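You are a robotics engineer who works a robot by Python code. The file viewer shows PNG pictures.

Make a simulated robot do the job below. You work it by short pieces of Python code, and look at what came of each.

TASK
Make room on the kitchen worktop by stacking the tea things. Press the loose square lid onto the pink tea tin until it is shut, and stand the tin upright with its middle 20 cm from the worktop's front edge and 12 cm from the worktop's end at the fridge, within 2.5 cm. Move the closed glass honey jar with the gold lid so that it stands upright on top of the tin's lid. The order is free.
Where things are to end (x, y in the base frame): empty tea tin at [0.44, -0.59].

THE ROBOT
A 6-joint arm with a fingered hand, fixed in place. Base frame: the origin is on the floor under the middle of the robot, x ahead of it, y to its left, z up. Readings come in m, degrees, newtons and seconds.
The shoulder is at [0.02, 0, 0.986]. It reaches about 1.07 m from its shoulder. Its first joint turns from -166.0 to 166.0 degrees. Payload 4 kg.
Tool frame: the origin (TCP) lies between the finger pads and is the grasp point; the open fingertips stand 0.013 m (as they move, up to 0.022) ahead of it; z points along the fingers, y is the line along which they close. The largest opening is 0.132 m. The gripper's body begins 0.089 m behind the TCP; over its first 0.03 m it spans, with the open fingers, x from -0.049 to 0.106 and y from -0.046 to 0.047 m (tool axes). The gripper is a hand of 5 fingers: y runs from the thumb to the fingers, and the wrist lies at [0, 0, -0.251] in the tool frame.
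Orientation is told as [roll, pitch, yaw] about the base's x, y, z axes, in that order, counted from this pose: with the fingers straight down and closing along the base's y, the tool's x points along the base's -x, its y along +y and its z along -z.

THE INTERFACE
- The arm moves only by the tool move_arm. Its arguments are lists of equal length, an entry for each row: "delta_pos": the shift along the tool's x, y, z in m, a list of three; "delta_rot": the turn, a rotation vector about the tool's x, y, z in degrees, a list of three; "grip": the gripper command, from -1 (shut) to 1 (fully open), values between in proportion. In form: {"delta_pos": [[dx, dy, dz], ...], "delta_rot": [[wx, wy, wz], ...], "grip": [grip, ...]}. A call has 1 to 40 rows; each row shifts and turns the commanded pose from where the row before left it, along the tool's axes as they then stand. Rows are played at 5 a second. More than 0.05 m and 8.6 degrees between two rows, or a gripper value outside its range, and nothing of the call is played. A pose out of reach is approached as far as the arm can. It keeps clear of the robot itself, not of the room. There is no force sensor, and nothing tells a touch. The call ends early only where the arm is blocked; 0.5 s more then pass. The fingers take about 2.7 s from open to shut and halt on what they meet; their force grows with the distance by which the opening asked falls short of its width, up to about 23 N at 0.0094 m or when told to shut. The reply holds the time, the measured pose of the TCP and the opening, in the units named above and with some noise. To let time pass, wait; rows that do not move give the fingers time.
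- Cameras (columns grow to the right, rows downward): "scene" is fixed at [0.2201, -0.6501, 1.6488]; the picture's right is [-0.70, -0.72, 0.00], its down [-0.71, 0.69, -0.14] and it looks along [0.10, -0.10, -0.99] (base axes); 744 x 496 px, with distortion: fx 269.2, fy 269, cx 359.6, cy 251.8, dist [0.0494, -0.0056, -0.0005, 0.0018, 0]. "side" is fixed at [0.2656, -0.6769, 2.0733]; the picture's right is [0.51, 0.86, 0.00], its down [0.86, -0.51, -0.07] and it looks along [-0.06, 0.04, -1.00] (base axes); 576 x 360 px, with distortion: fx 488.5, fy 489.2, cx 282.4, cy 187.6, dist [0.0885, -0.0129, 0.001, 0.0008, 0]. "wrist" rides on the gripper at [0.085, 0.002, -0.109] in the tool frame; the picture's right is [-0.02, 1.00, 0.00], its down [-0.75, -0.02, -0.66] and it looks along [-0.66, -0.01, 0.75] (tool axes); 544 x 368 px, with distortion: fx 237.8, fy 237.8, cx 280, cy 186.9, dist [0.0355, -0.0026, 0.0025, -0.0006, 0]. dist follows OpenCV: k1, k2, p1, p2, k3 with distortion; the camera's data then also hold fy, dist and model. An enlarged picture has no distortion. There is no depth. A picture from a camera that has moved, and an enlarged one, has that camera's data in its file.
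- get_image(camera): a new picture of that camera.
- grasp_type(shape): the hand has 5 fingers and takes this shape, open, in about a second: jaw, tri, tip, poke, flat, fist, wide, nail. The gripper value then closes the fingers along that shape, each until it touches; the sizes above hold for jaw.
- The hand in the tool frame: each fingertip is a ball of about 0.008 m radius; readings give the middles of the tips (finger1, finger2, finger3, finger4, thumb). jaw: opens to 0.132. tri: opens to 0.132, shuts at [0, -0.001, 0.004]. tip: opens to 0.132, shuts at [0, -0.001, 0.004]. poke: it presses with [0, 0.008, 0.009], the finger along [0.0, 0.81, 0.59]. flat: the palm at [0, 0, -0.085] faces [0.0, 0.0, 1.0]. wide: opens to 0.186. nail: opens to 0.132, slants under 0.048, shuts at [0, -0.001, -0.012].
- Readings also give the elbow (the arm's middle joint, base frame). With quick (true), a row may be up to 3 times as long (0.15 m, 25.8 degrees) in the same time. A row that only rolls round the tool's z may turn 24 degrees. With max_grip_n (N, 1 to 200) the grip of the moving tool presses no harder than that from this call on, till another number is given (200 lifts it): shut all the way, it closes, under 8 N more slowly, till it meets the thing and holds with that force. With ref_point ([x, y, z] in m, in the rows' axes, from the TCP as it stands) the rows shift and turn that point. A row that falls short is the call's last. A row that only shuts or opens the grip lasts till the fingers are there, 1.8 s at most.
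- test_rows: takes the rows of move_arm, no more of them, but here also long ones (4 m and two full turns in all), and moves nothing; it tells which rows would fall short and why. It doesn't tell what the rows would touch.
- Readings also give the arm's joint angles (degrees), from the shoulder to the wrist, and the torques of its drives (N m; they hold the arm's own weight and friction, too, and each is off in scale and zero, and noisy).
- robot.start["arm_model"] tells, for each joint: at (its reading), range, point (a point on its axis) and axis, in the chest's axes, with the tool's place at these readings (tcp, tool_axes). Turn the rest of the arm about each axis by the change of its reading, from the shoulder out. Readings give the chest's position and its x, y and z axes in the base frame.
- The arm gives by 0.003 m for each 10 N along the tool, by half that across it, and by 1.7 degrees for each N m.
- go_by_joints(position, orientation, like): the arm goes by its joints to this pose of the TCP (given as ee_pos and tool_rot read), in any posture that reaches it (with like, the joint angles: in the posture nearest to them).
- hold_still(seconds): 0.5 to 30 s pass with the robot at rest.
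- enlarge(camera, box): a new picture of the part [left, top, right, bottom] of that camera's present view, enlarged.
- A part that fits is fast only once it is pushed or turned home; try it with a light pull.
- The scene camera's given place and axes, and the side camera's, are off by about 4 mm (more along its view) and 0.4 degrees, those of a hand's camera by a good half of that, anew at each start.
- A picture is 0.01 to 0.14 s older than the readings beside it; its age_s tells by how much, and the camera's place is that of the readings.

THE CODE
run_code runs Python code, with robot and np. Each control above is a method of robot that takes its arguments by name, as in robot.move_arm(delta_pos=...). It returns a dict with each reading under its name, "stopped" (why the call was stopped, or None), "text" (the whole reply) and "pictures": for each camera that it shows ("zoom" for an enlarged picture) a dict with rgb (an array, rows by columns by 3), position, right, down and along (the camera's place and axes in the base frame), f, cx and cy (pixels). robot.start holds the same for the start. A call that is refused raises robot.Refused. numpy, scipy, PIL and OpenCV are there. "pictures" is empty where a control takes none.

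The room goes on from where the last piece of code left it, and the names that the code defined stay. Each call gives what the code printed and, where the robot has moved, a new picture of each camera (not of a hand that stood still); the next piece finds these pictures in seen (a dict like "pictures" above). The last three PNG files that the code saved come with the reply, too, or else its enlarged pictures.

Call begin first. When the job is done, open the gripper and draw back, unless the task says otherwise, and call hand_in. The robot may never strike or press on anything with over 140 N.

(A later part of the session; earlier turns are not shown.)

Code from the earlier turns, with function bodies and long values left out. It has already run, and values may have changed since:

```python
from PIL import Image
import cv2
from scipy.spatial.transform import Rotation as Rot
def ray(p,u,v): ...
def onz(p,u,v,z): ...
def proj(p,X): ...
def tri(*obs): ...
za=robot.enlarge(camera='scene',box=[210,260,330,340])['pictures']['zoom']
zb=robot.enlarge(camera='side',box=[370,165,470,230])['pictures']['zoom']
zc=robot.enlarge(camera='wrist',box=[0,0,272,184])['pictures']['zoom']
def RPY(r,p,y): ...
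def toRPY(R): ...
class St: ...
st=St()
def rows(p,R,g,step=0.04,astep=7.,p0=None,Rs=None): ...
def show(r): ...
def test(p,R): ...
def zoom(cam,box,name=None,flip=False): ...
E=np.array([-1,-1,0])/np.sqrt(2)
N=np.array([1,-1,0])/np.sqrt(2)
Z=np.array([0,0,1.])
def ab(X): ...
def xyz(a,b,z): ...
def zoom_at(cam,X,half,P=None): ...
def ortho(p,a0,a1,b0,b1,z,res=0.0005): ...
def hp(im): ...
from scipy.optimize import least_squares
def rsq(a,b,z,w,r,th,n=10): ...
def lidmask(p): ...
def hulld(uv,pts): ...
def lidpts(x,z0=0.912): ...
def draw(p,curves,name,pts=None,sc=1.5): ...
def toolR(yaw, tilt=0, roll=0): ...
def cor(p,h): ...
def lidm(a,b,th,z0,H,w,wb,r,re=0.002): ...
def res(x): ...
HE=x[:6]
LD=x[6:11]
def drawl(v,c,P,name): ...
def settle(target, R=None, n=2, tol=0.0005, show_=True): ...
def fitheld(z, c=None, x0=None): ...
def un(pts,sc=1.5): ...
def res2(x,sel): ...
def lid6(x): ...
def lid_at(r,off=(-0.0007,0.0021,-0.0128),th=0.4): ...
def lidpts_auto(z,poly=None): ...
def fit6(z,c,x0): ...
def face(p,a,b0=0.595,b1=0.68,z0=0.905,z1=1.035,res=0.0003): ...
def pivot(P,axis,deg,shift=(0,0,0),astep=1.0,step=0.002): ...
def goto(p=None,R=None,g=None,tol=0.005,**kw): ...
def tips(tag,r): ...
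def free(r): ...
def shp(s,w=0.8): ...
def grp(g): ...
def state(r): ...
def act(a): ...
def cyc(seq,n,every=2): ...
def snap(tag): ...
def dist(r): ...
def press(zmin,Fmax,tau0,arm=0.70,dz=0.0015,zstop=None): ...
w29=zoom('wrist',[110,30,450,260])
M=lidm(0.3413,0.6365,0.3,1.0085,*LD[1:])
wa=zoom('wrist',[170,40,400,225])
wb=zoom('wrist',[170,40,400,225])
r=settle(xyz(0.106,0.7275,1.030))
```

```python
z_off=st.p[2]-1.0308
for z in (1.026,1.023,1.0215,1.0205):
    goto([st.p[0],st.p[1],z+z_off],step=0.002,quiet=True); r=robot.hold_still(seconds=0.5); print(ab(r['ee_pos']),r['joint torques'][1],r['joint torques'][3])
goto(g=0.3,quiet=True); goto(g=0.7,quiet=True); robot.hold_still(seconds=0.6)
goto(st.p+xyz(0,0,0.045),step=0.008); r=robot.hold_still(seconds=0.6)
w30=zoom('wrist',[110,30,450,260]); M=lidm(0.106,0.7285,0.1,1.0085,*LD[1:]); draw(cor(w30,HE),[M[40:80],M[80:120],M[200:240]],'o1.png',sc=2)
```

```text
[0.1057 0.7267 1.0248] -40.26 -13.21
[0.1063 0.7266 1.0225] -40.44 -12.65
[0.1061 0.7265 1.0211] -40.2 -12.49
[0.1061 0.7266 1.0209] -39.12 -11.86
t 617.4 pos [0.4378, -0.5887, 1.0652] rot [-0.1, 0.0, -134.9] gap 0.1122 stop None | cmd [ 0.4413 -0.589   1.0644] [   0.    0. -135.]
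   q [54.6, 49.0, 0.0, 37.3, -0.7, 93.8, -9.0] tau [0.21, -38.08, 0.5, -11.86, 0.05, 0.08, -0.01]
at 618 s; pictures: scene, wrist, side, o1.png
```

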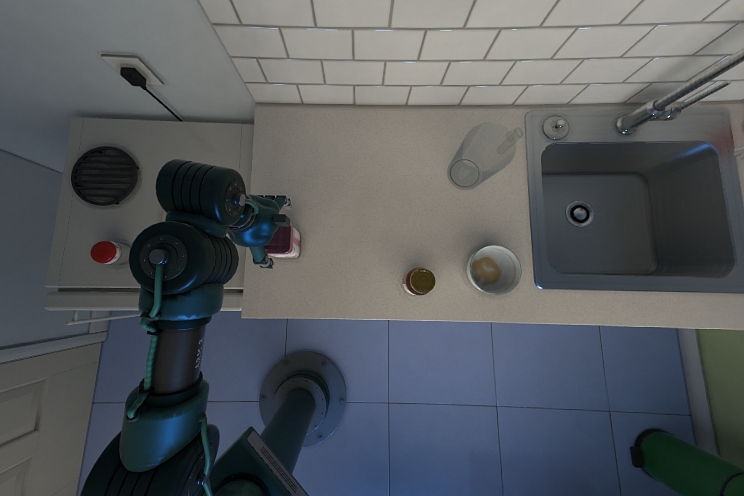

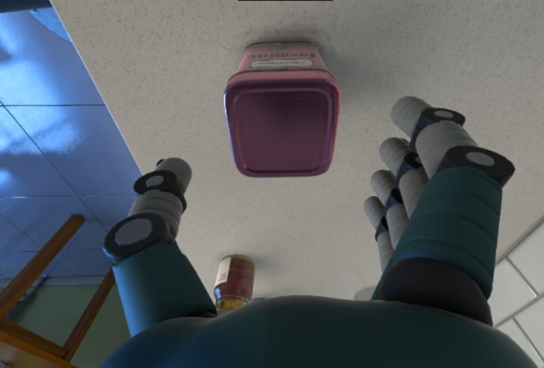

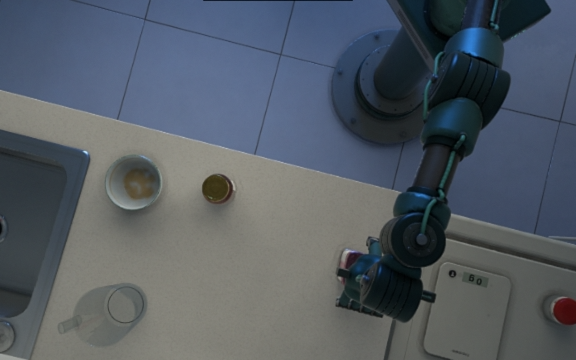

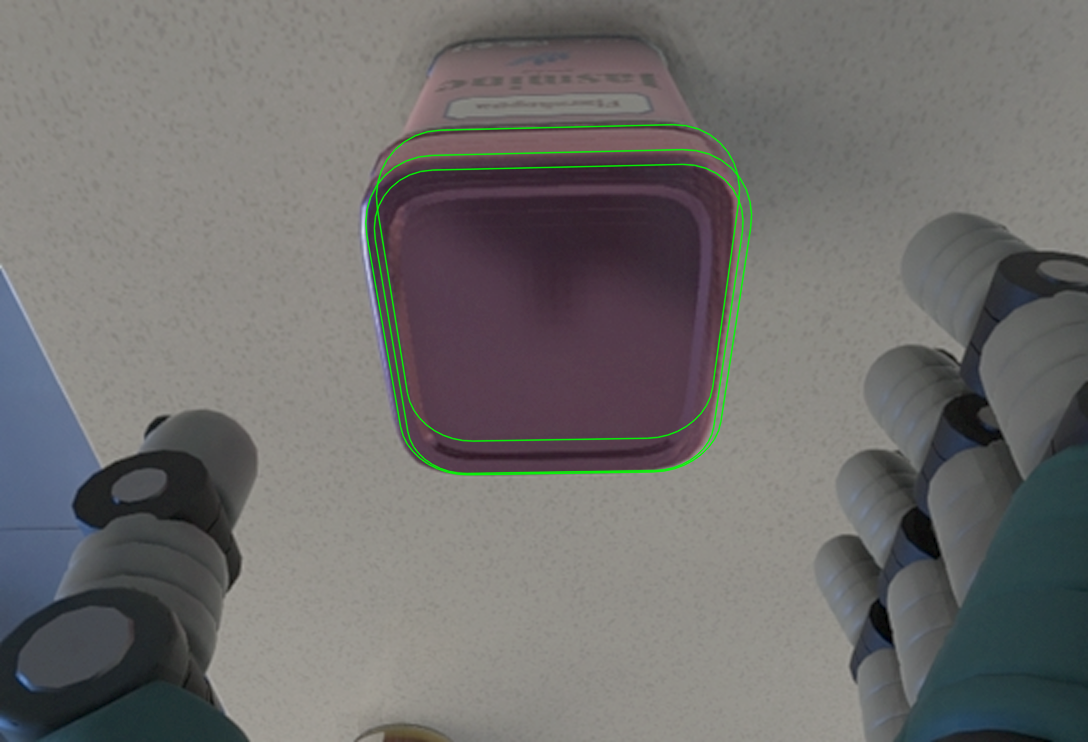

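```python
st.p=np.array(r['ee_pos']); TIN=xyz(0.1062,0.7272,1.027)
goto(xyz(0.27,0.64,1.07),step=0.025,g=1.0,quiet=True)
goto(xyz(0.33,0.634,1.0),step=0.02); r=robot.hold_still(seconds=0.6)
j1=zoom_at('wrist',xyz(0.449,0.634,0.96),80)
Rj=toolR(-80,22)
print(test(xyz(0.38,0.54,1.02),Rj))
goto(xyz(0.33,0.57,1.02),toolR(-110,10),step=0.02,astep=5,quiet=True)
goto(xyz(0.385,0.545,1.0),Rj,step=0.02,astep=5); r=robot.hold_still(seconds=0.6)
j2=zoom_at('wrist',xyz(0.449,0.634,0.96),100)
draw(j1,[],'o1.png',sc=2);draw(j2,[],'o2.png',sc=2)
```

```text
t 621.4 pos [0.2172, -0.6813, 0.9986] rot [-0.2, 0.1, -134.8] gap 0.1318 stop None | cmd [ 0.215  -0.6817  1.    ] [   0.    0. -135.]
   q [73.8, 45.4, 0.0, 55.1, 0.2, 79.7, -29.1] tau [0.93, -37.77, 0.28, -11.54, 0.05, -0.04, -0.04]
every row is in reach
fingertips at the last pose, as now bent (base frame): [[0.183, -0.608, 1.002], [0.187, -0.629, 1.011], [0.191, -0.651, 1.02], [0.194, -0.672, 1.028], [0.04, -0.666, 1.017]]
t 625.6 pos [0.1153, -0.6575, 0.9998] rot [-0.2, -21.7, -79.8] gap 0.1318 stop None | cmd [ 0.1131 -0.6576  1.    ] [  0. -22. -80.]
   q [82.2, 26.7, 0.0, 92.7, -0.9, 38.8, -91.5] tau [0.26, -28.86, 0.39, -11.49, -0.12, -0.47, -0.02]
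at 626 s; pictures: scene, wrist, side, o1.png, o2.png
```

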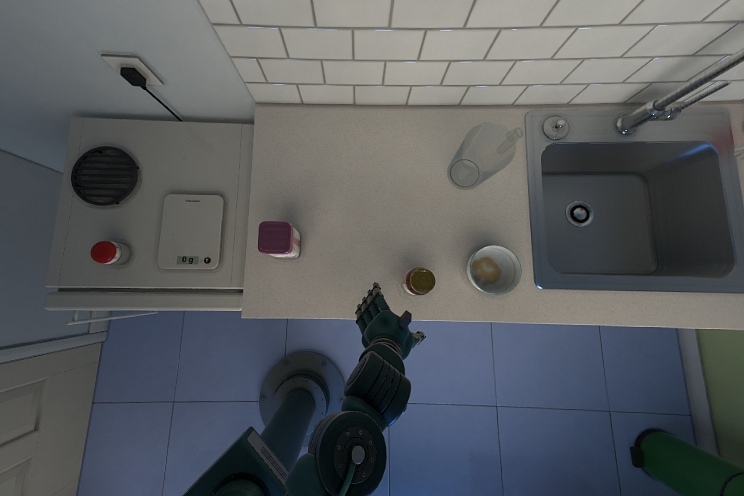

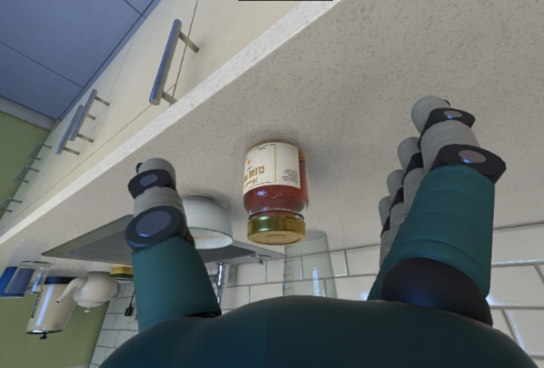

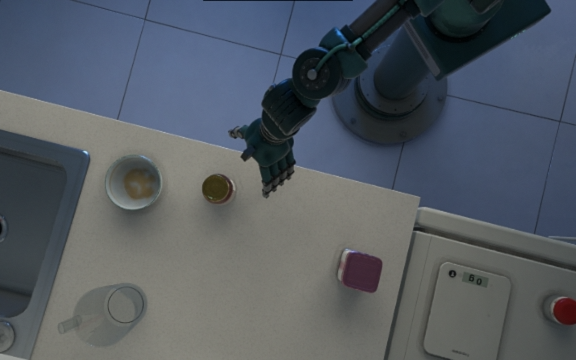

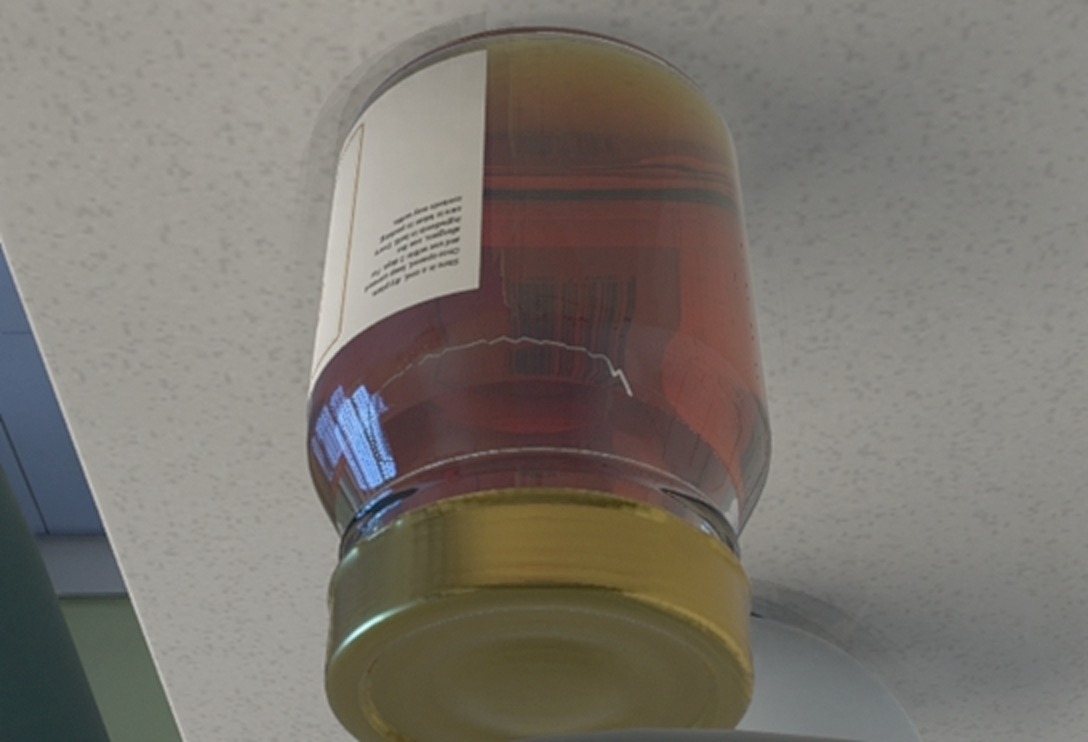

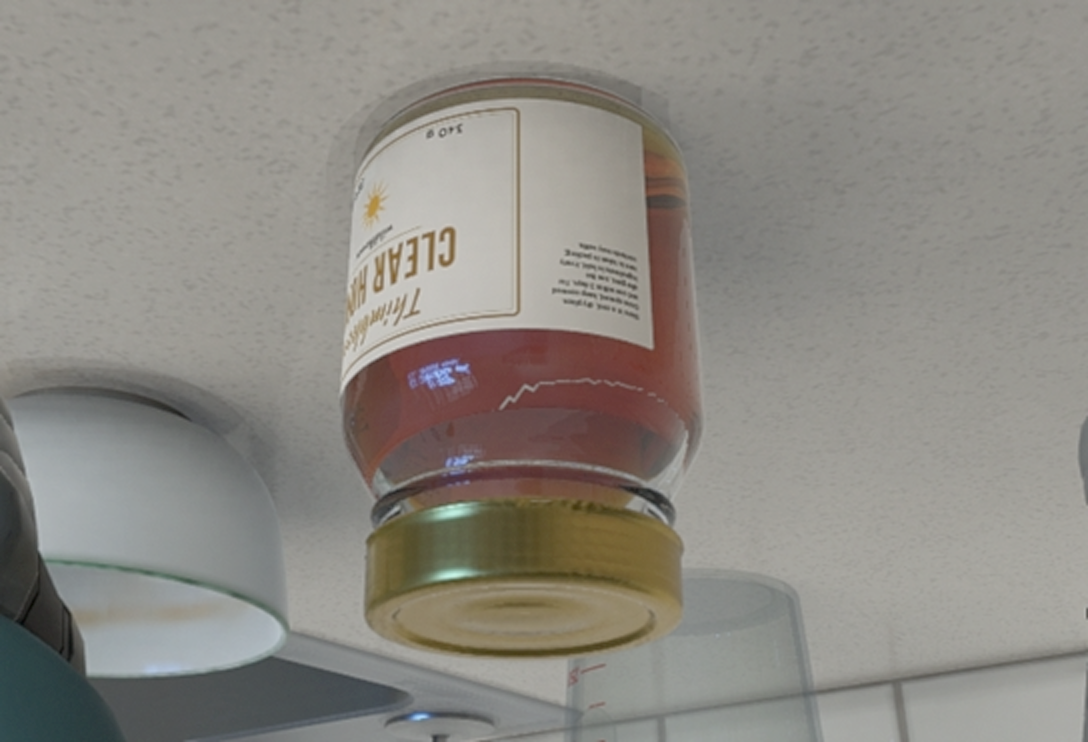

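```python
def circ(a,b,z,r,n=48):
    t=np.linspace(0,2*np.pi,n,endpoint=False); return (a+r*np.cos(t))[:,None]*E+(b+r*np.sin(t))[:,None]*N+z*Z
jb=[(j1,un([(336,170),(320,300),(309,410),(739,165),(757,300),(770,410),(540,27)],2)),(j2,un([(353,190),(346,290),(340,400),(690,190),(698,290),(704,400),(520,77)],2))]
jl=[(j1,un([(326,670),(328,610),(753,670),(750,600),(540,489)],2)),(j2,un([(364,600),(365,555),(683,600),(683,555),(520,658),(520,501)],2))]
def resj(x):
    a,b,R,rl,zt,zl=x
    B=np.vstack([circ(a,b,0.911,R-0.003),circ(a,b,0.914,R),circ(a,b,0.975,R)]); L=np.vstack([circ(a,b,zl,rl),circ(a,b,zt-0.001,rl),circ(a,b,zt,rl-0.001)])
    return np.concatenate([hulld(proj(cor(v,HE),B),c) for v,c in jb]+[hulld(proj(cor(v,HE),L),c) for v,c in jl])
f=least_squares(resj,[0.449,0.634,0.033,0.028,1.01,0.996],x_scale=.001,loss='soft_l1'); print(f.x,np.std(f.fun)); J=f.x
draw(cor(j2,HE),[circ(J[0],J[1],z,J[2]) for z in (0.914,0.955,0.975)]+[circ(J[0],J[1],z,J[3]) for z in J[4:6]],'o1.png',sc=2)
def testpath(way):
    dp=[];dr=[];gg=[];p0=st.p;Rs=st.R
    for p,R in way:
        a,b,c=rows(np.array(p),R,st.g,0.05,8,p0,Rs); dp+=a;dr+=b;gg+=c;p0=np.array(p);Rs=R
    return robot.test_rows(delta_pos=dp,delta_rot=dr,grip=gg)['text']
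print(testpath([(xyz(J[0],J[1],0.965),Rj),(xyz(J[0],J[1],0.99),Rj),(xyz(0.25,0.70,0.99),toolR(-66,22)),(xyz(0.25,0.70,1.11),toolR(-66,22)),(xyz(0.106,0.727,1.11),toolR(-56,22)),(xyz(0.106,0.727,1.18),toolR(-56,22))]))
```

```text
[0.4539 0.6326 0.0349 0.0286 1.0092 0.9959] 1.4418709617778172
every row is in reach
fingertips at the last pose, as now bent (base frame): [[0.485, -0.523, 1.162], [0.497, -0.54, 1.171], [0.509, -0.559, 1.18], [0.521, -0.577, 1.188], [0.378, -0.634, 1.177]]
at 626 s; pictures: scene, wrist, side, o1.png
```

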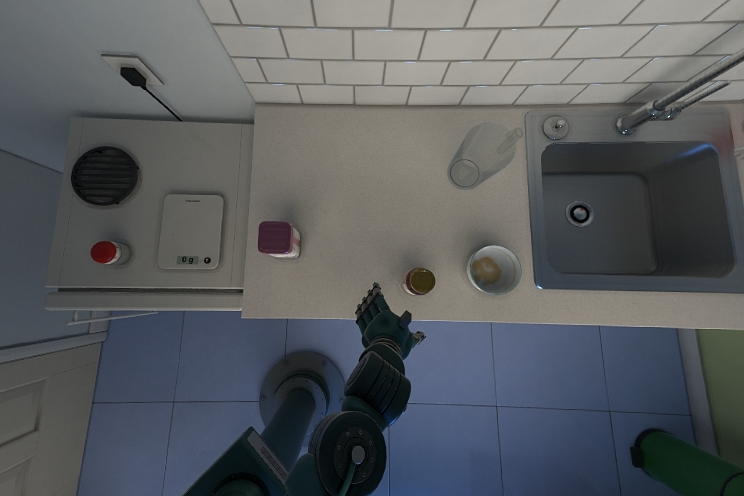

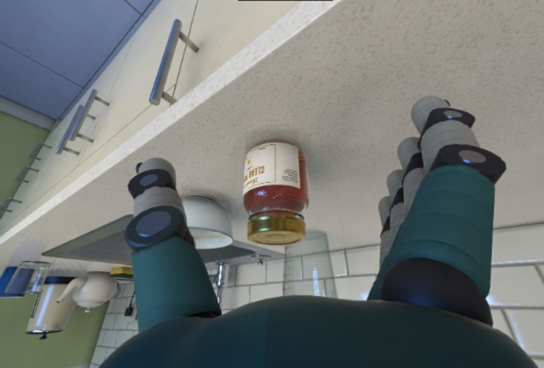

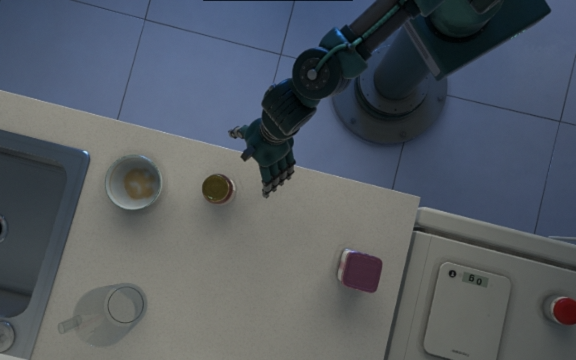

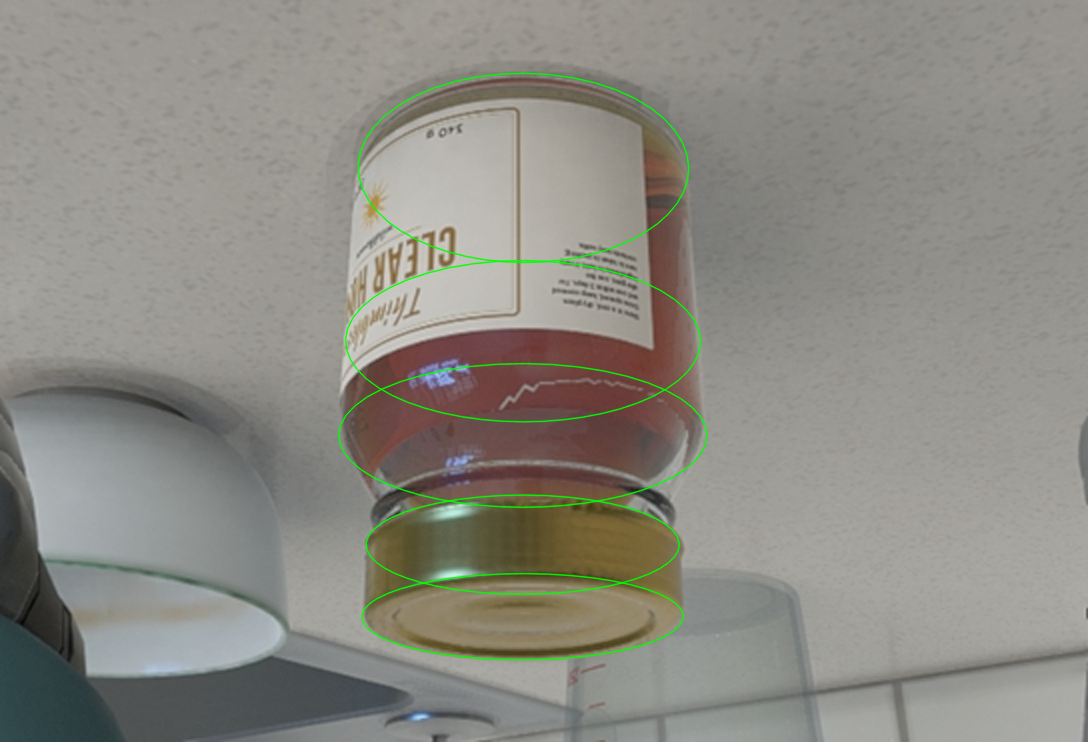

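```python
st.p=np.array(r['ee_pos'])
Rj=toolR(-80,15)
print(testpath([(xyz(J[0],J[1],0.965),Rj),(xyz(J[0],J[1],0.99),Rj),(xyz(0.25,0.70,0.99),toolR(-66,15)),(xyz(0.25,0.70,1.11),toolR(-66,15)),(xyz(0.106,0.727,1.11),toolR(-56,15)),(xyz(0.106,0.727,1.17),toolR(-56,15))]))
PG=xyz(J[0],J[1],0.9635)-0.004*Rj[:,2]
goto(xyz(0.41,0.575,1.02),Rj,step=0.015,astep=4,quiet=True)
goto(PG+np.array([0,0,0.04]),step=0.012,quiet=True)
goto(PG,g=0.8,step=0.008); r=settle(PG)
j3=zoom('wrist',[110,50,450,280])
draw(cor(j3,HE),[circ(J[0],J[1],z,J[2]) for z in (0.914,0.963)]+[circ(J[0],J[1],z,J[3]) for z in J[4:6]],'o1.png',sc=2)
```

```text
every row is in reach
fingertips at the last pose, as now bent (base frame): [[0.482, -0.522, 1.156], [0.494, -0.54, 1.162], [0.507, -0.559, 1.168], [0.52, -0.578, 1.174], [0.376, -0.634, 1.167]]
t 630.3 pos [0.1271, -0.7664, 0.9659] rot [-0.2, -15.1, -80.0] gap 0.1196 stop None | cmd [ 0.1262 -0.7672  0.9674] [  0. -15. -80.]
   q [82.3, 46.2, 0.0, 60.3, -0.8, 58.6, -91.6] tau [0.39, -38.09, 0.41, -11.92, -0.03, -0.39, 0.02]
at [0.4539 0.6331 0.9682] [-0.2, -15.1, -80.0] gap 0.1183 tau -37.24 -12.01
at 633 s; pictures: scene, wrist, side, o1.png
```

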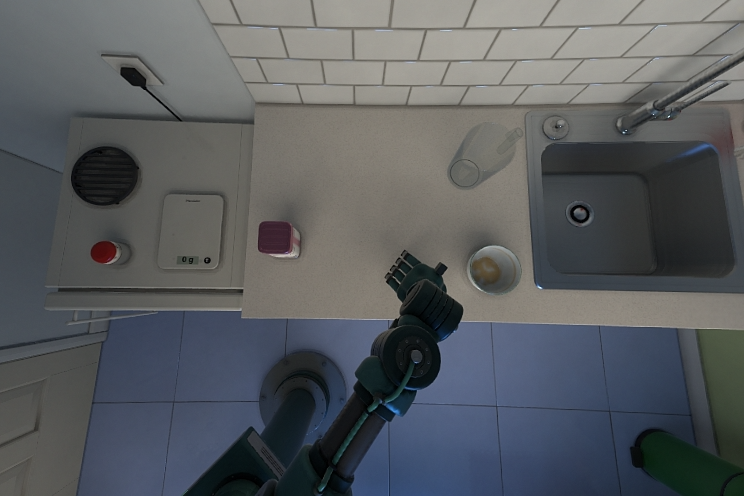

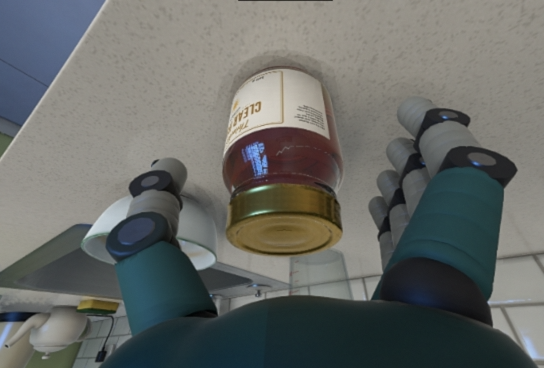

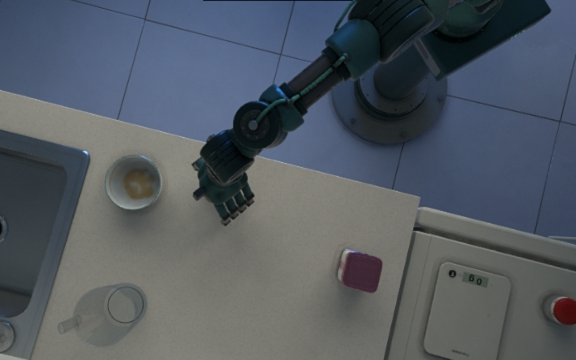

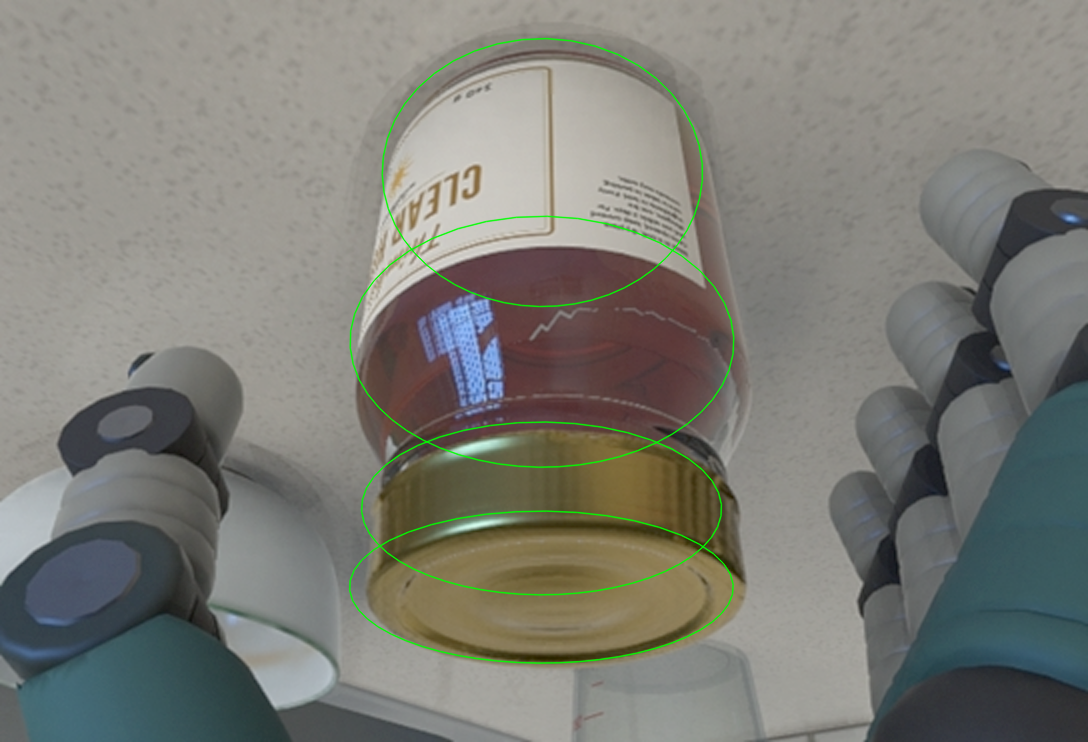

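```python
cb=un([(381,200),(366,300),(356,400),(722,200),(739,300),(751,400),(550,50)],2); cl=un([(367,590),(378,505),(746,590),(738,505),(555,666),(555,429)],2)
def jarm(a,b,z0=0.911):
    d=z0-0.911
    return np.vstack([circ(a,b,0.911+d,J[2]-0.003),circ(a,b,0.914+d,J[2]),circ(a,b,0.975+d,J[2])]),np.vstack([circ(a,b,J[5]+d,J[3]),circ(a,b,J[4]-0.001+d,J[3]),circ(a,b,J[4]+d,J[3]-0.001)])
def rj(x):
    B,L=jarm(*x); return np.r_[hulld(proj(cor(j3,HE),B),cb),hulld(proj(cor(j3,HE),L),cl)]
f=least_squares(rj,J[:2],x_scale=.001,loss='soft_l1'); print(f.x,np.std(f.fun)); JC=f.x
PG=xyz(JC[0],JC[1],0.9625)-0.004*Rj[:,2]
goto(st.p+(PG-np.array(r['ee_pos'])),quiet=True); r=settle(PG,n=1)
for g in (0.25,0.08,-0.03,-0.12):
    goto(g=g,quiet=True,max_grip_n=200); r=robot.hold_still(seconds=0.5); print(g,r['finger_gap'],ab(r['ee_pos']),r['fingertips'])
rg=r; ja=zoom('wrist',[150,50,420,270])
goto(st.p+xyz(0,0,0.010),step=0.002); r=robot.hold_still(seconds=2.0); show(r); print(r['fingertips'])
jb_=zoom('wrist',[150,50,420,270])
Image.fromarray(np.hstack([(255*(v['rgb']/255.)**0.7).astype(np.uint8) for v in (ja,jb_)])).save('o1.png')
```

```text
[0.4529 0.6351] 1.5643116767611143
at [0.4527 0.6339 0.9658] [-0.2, -15.1, -80.0] gap 0.1183 tau -37.52 -11.86
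0.25 0.0816 [0.4527 0.6339 0.9658] [[0.0349, 0.0493, 0.0048], [0.0118, 0.0491, 0.0051], [-0.0121, 0.0493, 0.0047], [-0.0347, 0.0488, 0.0055], [0.001, -0.0509, 0.0028]]
0.08 0.0721 [0.4527 0.6339 0.9658] [[0.0344, 0.0432, 0.0053], [0.012, 0.044, 0.0046], [-0.0113, 0.0448, 0.0045], [-0.0352, 0.0438, 0.005], [0.0003, -0.0464, 0.0032]]
-0.03 0.0647 [0.4512 0.6348 0.9668] [[0.0351, 0.0399, 0.0053], [0.0117, 0.0406, 0.0048], [-0.0122, 0.04, 0.0045], [-0.0352, 0.0402, 0.0053], [-0.0003, -0.0426, 0.0033]]
-0.12 0.0602 [0.4514 0.6347 0.9668] [[0.0352, 0.0357, 0.0047], [0.0121, 0.042, 0.0044], [-0.0122, 0.04, 0.0045], [-0.0354, 0.0355, 0.0045], [-0.0002, -0.04, 0.0028]]
t 643.4 pos [0.1295, -0.7681, 0.9758] rot [-0.2, -15.1, -80.0] gap 0.06 stop None | cmd [ 0.1285 -0.7671  0.9769] [  0. -15. -80.]
   q [82.2, 46.0, 0.0, 59.0, -0.8, 60.0, -91.5] tau [0.6, -41.32, 0.37, -14.0, -0.06, -0.49, 0.02]
t 645.4 pos [0.1295, -0.7681, 0.976] rot [-0.2, -15.1, -80.0] gap 0.0595 stop None | cmd [ 0.1285 -0.7671  0.9769] [  0. -15. -80.]
   q [82.2, 46.0, 0.0, 59.0, -0.8, 60.0, -91.5] tau [0.26, -40.61, 0.45, -13.47, -0.09, -0.39, -0.02]
[[0.0343, 0.0355, 0.0057], [0.0121, 0.0409, 0.0061], [-0.0119, 0.0385, 0.0058], [-0.0354, 0.0355, 0.0045], [0.0005, -0.0398, 0.0042]]
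at 645 s; pictures: scene, wrist, side, o1.png
```

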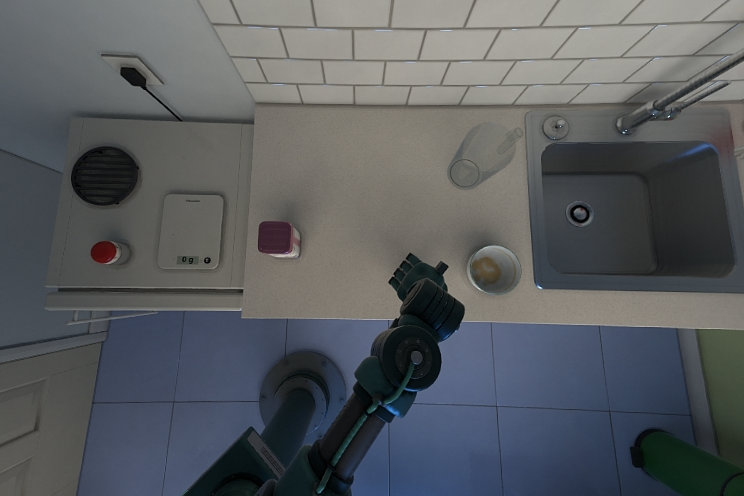

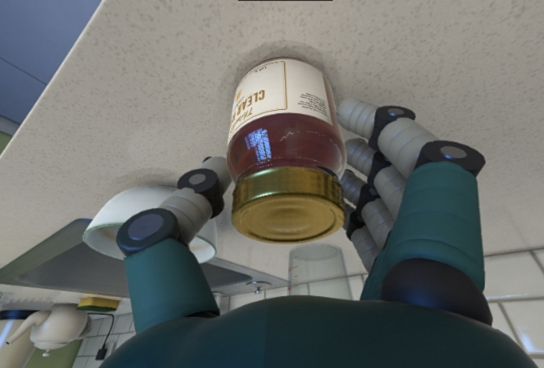

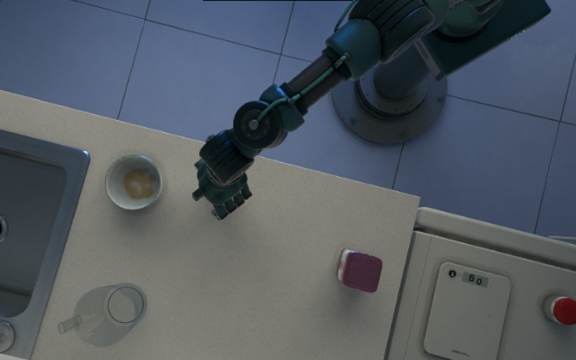

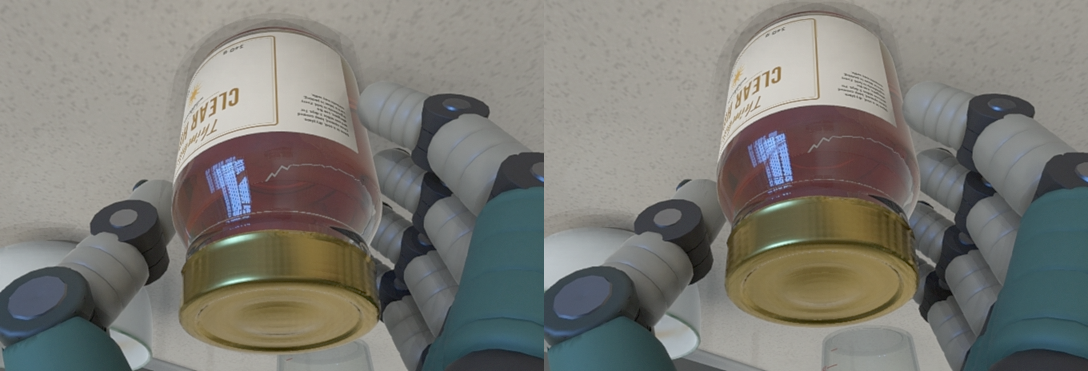

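```python
goto(g=0.3,quiet=True); robot.hold_still(seconds=0.5)
goto(st.p+xyz(0,0,-0.013),step=0.004,quiet=True); r=robot.hold_still(seconds=0.5); print(ab(r['ee_pos']))
j4=zoom('wrist',[110,50,450,280]); B,L=jarm(*JC); draw(cor(j4,HE),[B[48:96],B[96:],L[:48],L[48:96]],'o2.png',sc=1.5)
goto(g=0.0,quiet=True)
r=goto(g=-1,quiet=True,max_grip_n=200); r=robot.hold_still(seconds=1.5); print(r['finger_gap'],ab(r['ee_pos']),r['fingertips'],r['joint torques'])
rg=r; ja=zoom('wrist',[150,50,420,270])
goto(st.p+xyz(0,0,0.008),step=0.002); r=robot.hold_still(seconds=0.5); show(r); print(r['fingertips'])
jb_=zoom('wrist',[150,50,420,270])
r=robot.hold_still(seconds=4); show(r); print(r['fingertips'])
jc=zoom('wrist',[150,50,420,270])
Image.fromarray(np.hstack([(255*(v['rgb']/255.)**0.7).astype(np.uint8) for v in (ja,jb_,jc)])).save('o1.png')
```

```text
[0.4523 0.6337 0.9637]
0.0515 [0.4527 0.6337 0.9635] [[0.0348, 0.0278, 0.0051], [0.0116, 0.039, 0.0053], [-0.0117, 0.0367, 0.0047], [-0.0346, 0.0159, 0.005], [0.0, -0.0402, 0.0027]] [0.05, -37.57, 0.35, -12.04, -0.15, -0.01, 0.02]
t 654.9 pos [0.1288, -0.7665, 0.971] rot [-0.2, -15.1, -80.0] gap 0.0518 stop None | cmd [ 0.1285 -0.7671  0.9719] [  0. -15. -80.]
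   q [82.1, 46.0, 0.0, 59.7, -0.7, 59.3, -91.5] tau [0.46, -41.92, 0.37, -14.21, -0.03, -0.64, 0.02]
t 655.4 pos [0.1288, -0.7665, 0.9707] rot [-0.2, -15.1, -80.0] gap 0.0518 stop None | cmd [ 0.1285 -0.7671  0.9719] [  0. -15. -80.]
   q [82.1, 46.0, 0.0, 59.7, -0.7, 59.3, -91.5] tau [0.47, -42.22, 0.58, -14.52, -0.01, -0.68, -0.02]
[[0.0348, 0.0278, 0.0051], [0.0116, 0.039, 0.0053], [-0.0121, 0.0363, 0.0049], [-0.035, 0.0165, 0.0055], [0.0, -0.0402, 0.0027]]
t 659.4 pos [0.1288, -0.7668, 0.9711] rot [-0.2, -15.1, -80.0] gap 0.0512 stop None | cmd [ 0.1285 -0.7671  0.9719] [  0. -15. -80.]
   q [82.1, 46.1, 0.0, 59.6, -0.7, 59.4, -91.5] tau [0.46, -42.5, 0.34, -14.66, 0.02, -0.67, 0.01]
[[0.0348, 0.0278, 0.0051], [0.0116, 0.039, 0.0053], [-0.0121, 0.0363, 0.0049], [-0.0351, 0.0158, 0.0067], [0.0, -0.0402, 0.0027]]
at 659 s; pictures: scene, wrist, side, o2.png, o1.png
```

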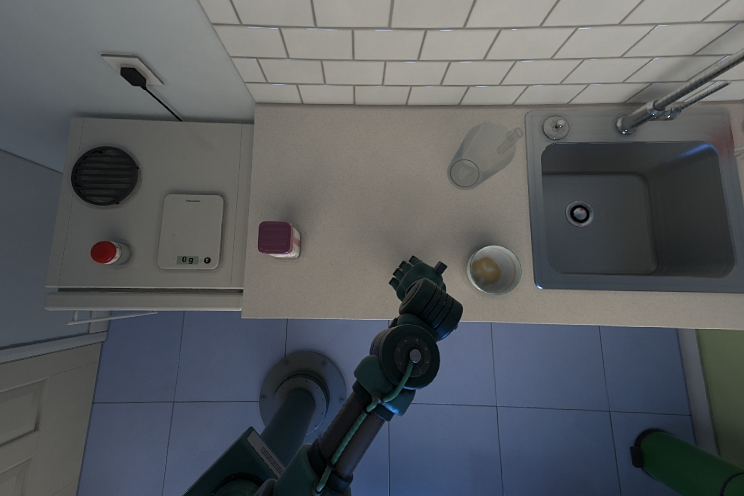

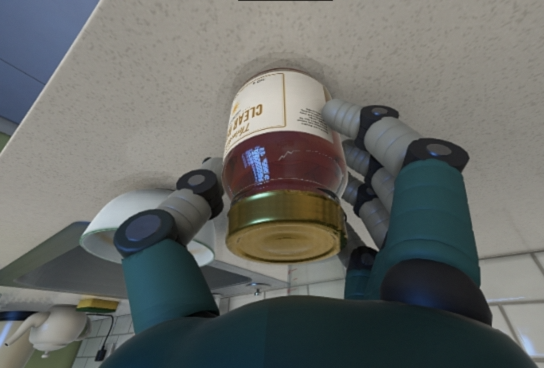

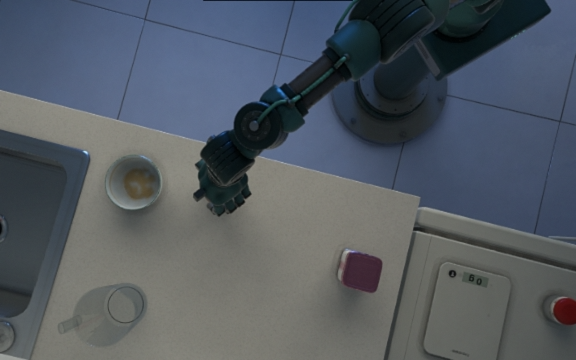

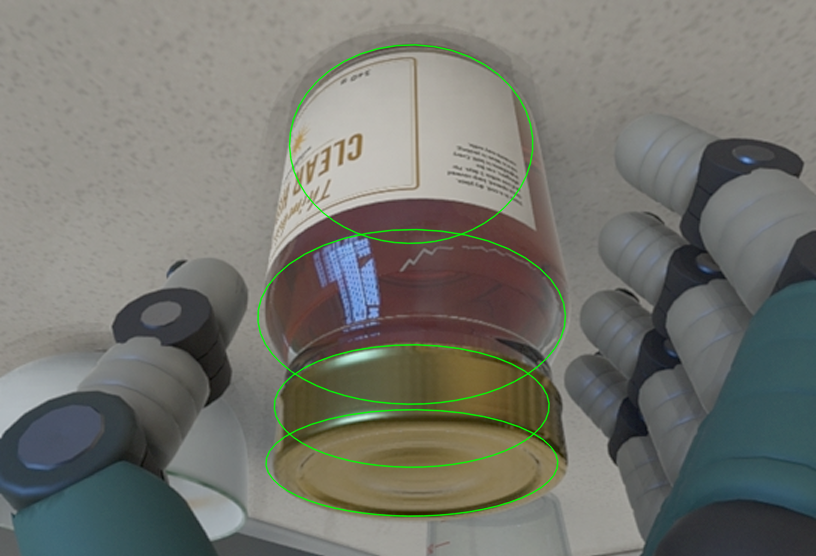

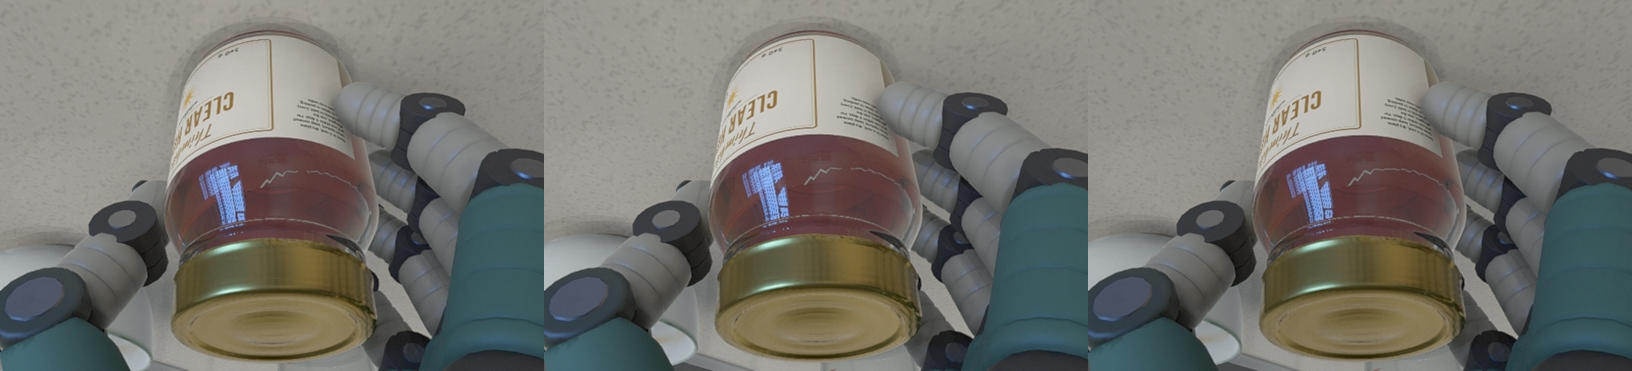

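```python
ref=ja['rgb']
def creep():
    z=zoom('wrist',[150,50,420,270]); out=[]
    for (x0,y0,x1,y1) in [(190,80,275,135),(275,95,335,150),(200,275,350,345)]:
        g0=cv2.cvtColor(ref,cv2.COLOR_RGB2GRAY)[y0:y1,x0:x1]; g1=cv2.cvtColor(z['rgb'],cv2.COLOR_RGB2GRAY)[y0-25:y1+25,x0-25:x1+25]
        m=cv2.matchTemplate(g1,g0,cv2.TM_CCOEFF_NORMED); k=np.unravel_index(m.argmax(),m.shape); out.append((int(k[1]-25),int(k[0]-25),round(float(m.max()),2)))
    return out,z
print(creep()[0])
for (a,b,yaw) in [(0.38,0.66,-75),(0.30,0.685,-69),(0.235,0.71,-65)]:
    r=goto(xyz(a,b,0.975),toolR(yaw,15),step=0.01,astep=1,quiet=True); c,z=creep(); print(ab(r['ee_pos']),r['tool_rot'],c,r['fingertips'])
    if abs(c[0][1])>6: break
```

```text
[(0, -2, 0.91), (-1, -2, 0.99), (1, -3, 0.98)]
[0.3801 0.6611 0.9739] [-0.1, -14.9, -75.1] [(0, -2, 0.93), (-1, -2, 0.98), (1, -3, 0.98)] [[0.0348, 0.0278, 0.0051], [0.0116, 0.039, 0.0053], [-0.0121, 0.0363, 0.0049], [-0.0351, 0.0158, 0.0067], [0.0, -0.0402, 0.0027]]
[0.2995 0.6862 0.9743] [0.0, -14.9, -68.9] [(0, -2, 0.93), (0, -2, 0.97), (3, -4, 0.95)] [[0.0348, 0.0278, 0.0051], [0.0116, 0.039, 0.0053], [-0.0121, 0.0363, 0.0049], [-0.0344, 0.0145, 0.0061], [0.0, -0.0402, 0.0027]]
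[0.2353 0.7105 0.9738] [-0.1, -15.0, -65.1] [(0, -2, 0.93), (-1, -3, 0.96), (6, -5, 0.91)] [[0.0348, 0.0278, 0.0051], [0.0116, 0.039, 0.0053], [-0.0121, 0.0363, 0.0049], [-0.0344, 0.0145, 0.0061], [0.0, -0.0402, 0.0027]]
at 665 s; pictures: scene, wrist, side, 633_zoom.png, 635_zoom.png, 637_zoom.png
```

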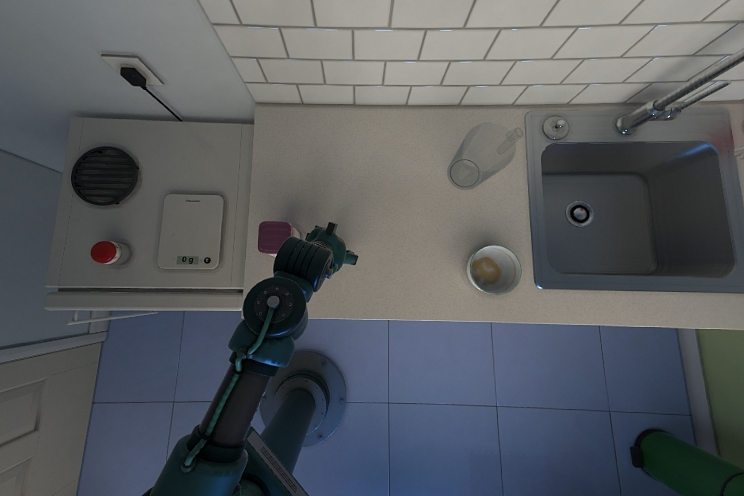

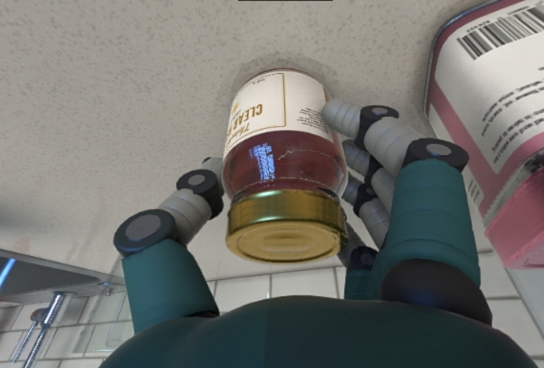

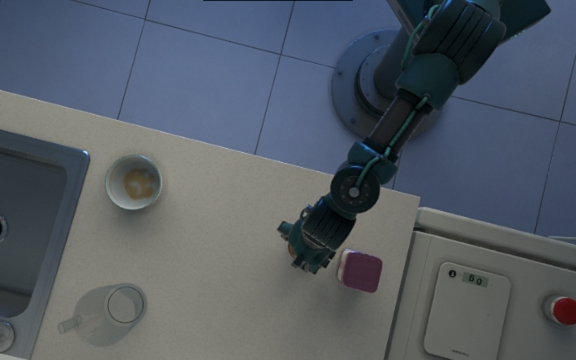

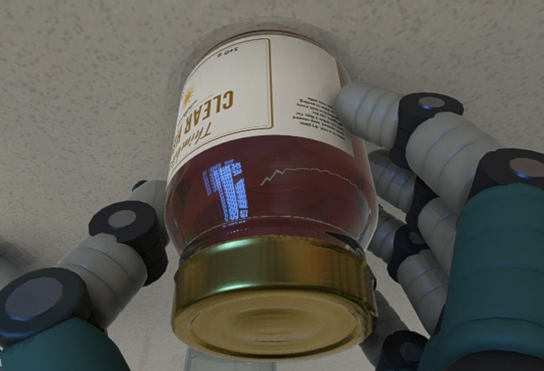

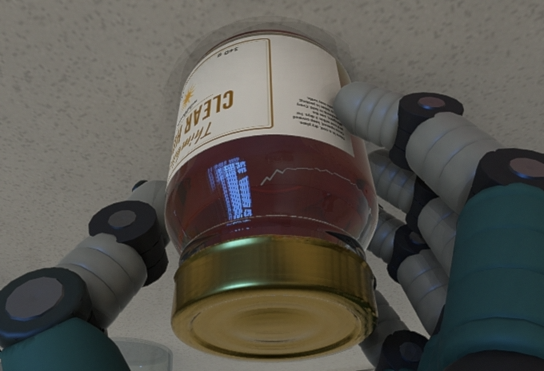

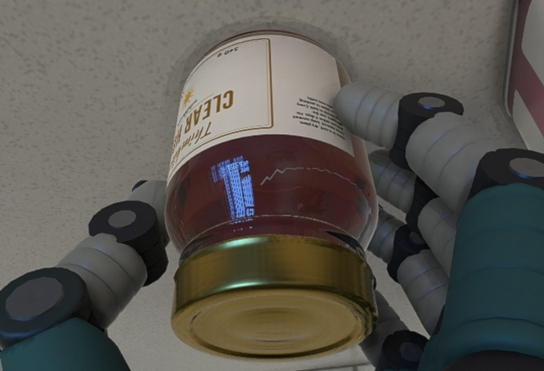

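```python
r=robot.hold_still(seconds=0.5)
j5=zoom('wrist',[110,50,450,280]); r5=r
goto(xyz(0.235,0.71,1.10),step=0.01,quiet=True); c,z=creep(); print(c)
assert abs(c[0][1])<7
Rp=toolR(-60,15); u=np.array([np.cos(np.radians(-60)),np.sin(np.radians(-60)),0])
PP=np.array([TIN[0],TIN[1],1.10])+0.0025*u
goto(PP,Rp,step=0.008,astep=1,quiet=True); r=settle(PP,n=1); c,z=creep(); print(c)
j6=zoom('wrist',[110,20,450,280]); r6=r
M=lidm(0.1062,0.7272,0.0,1.0085,*LD[1:])
draw(j5,[],'o1.png',sc=2); draw(cor(j6,HE),[M[40:80],M[80:120]],'o2.png',sc=2)
```

```text
[(0, -2, 0.9), (-1, -3, 0.97), (4, -5, 0.93)]
at [0.1078 0.7295 1.1003] [0.4, -14.9, -60.1] gap 0.0506 tau -38.34 -14.64
[(0, -3, 0.89), (-1, -3, 0.97), (6, -6, 0.89)]
at 674 s; pictures: scene, wrist, side, o1.png, o2.png
```

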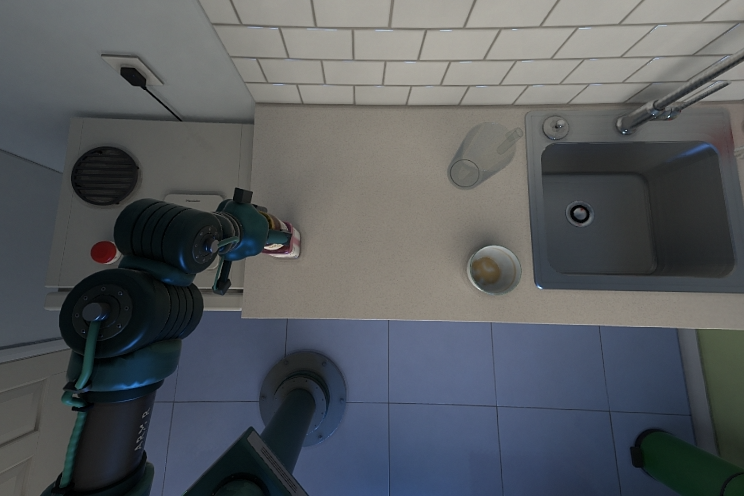

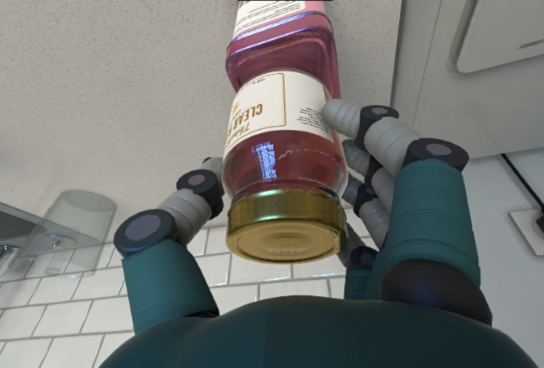

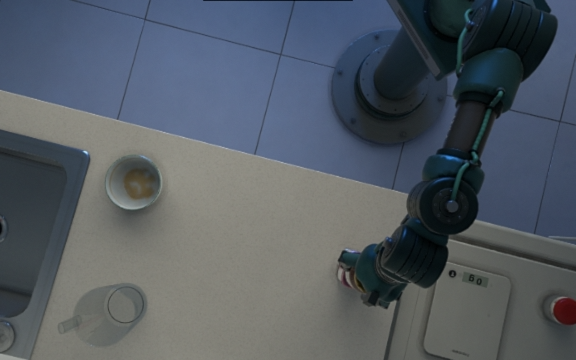

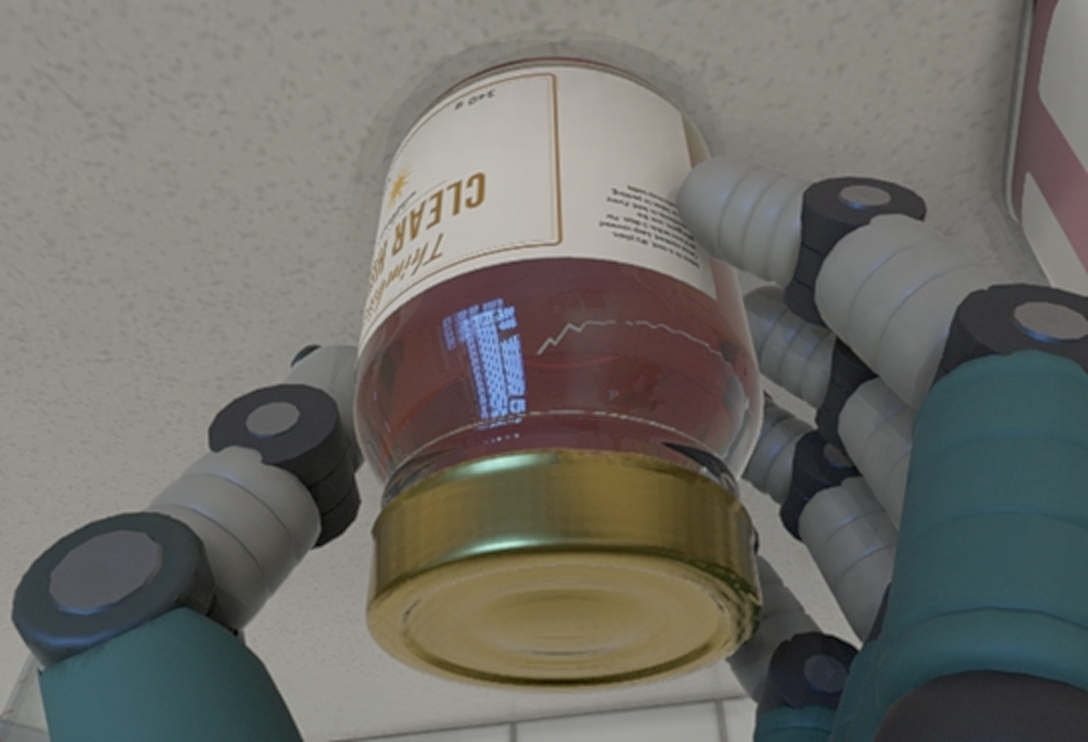

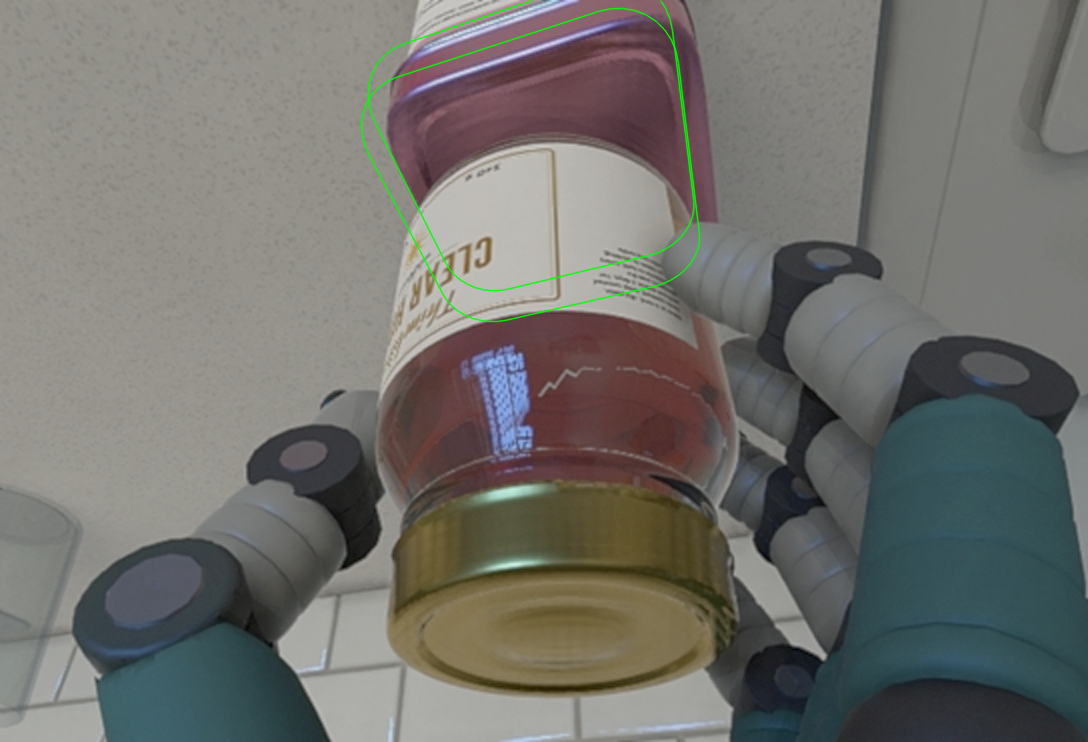

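```python
j7=zoom('wrist',[205,0,365,108]); draw(j7,[],'o1.png',sc=2)
cb=un([(384,205),(368,300),(356,400),(735,265),(762,400),(555,56),(450,88),(660,88)],2); cl=un([(367,610),(374,530),(761,605),(751,525),(560,687),(560,448)],2)
def jar6(x):
    B,L=jarm(0,0,0.0); Rr=Rot.from_rotvec(np.radians(x[3]*E+x[4]*N)).as_matrix(); c=0.05*Z
    return [(Q-c)@Rr.T+c+xyz(*x[:3]) for Q in (B,L)]
for wt in (10,0.2):
    def rj(x):
        B,L=jar6(x); return np.r_[hulld(proj(cor(j5,HE),B),cb),hulld(proj(cor(j5,HE),L),cl),x[3:]*wt]
    f=least_squares(rj,[0.235,0.71,0.92,0,0],x_scale=[.001]*3+[1]*2,loss='soft_l1'); print(f.x,np.std(f.fun))
    B,L=jar6(f.x); base=B[:48].mean(0)
    q=cor(j5,HE); A=np.stack([q['right'],q['down'],q['along']],1); bc=A.T@(base-q['position'])
    q=cor(j7,HE); A=np.stack([q['right'],q['down'],q['along']],1); print('base now',ab(q['position']+A@bc))
```

```text
[ 0.2345  0.7105  0.9213  0.0582 -0.0812] 1.4625773942704248
base now [0.1052 0.7316 1.0457]
[ 0.2345  0.7101  0.9216  0.8377 -0.8758] 0.9335844796771057
base now [0.1058 0.7319 1.0461]
at 674 s; pictures: o1.png
```

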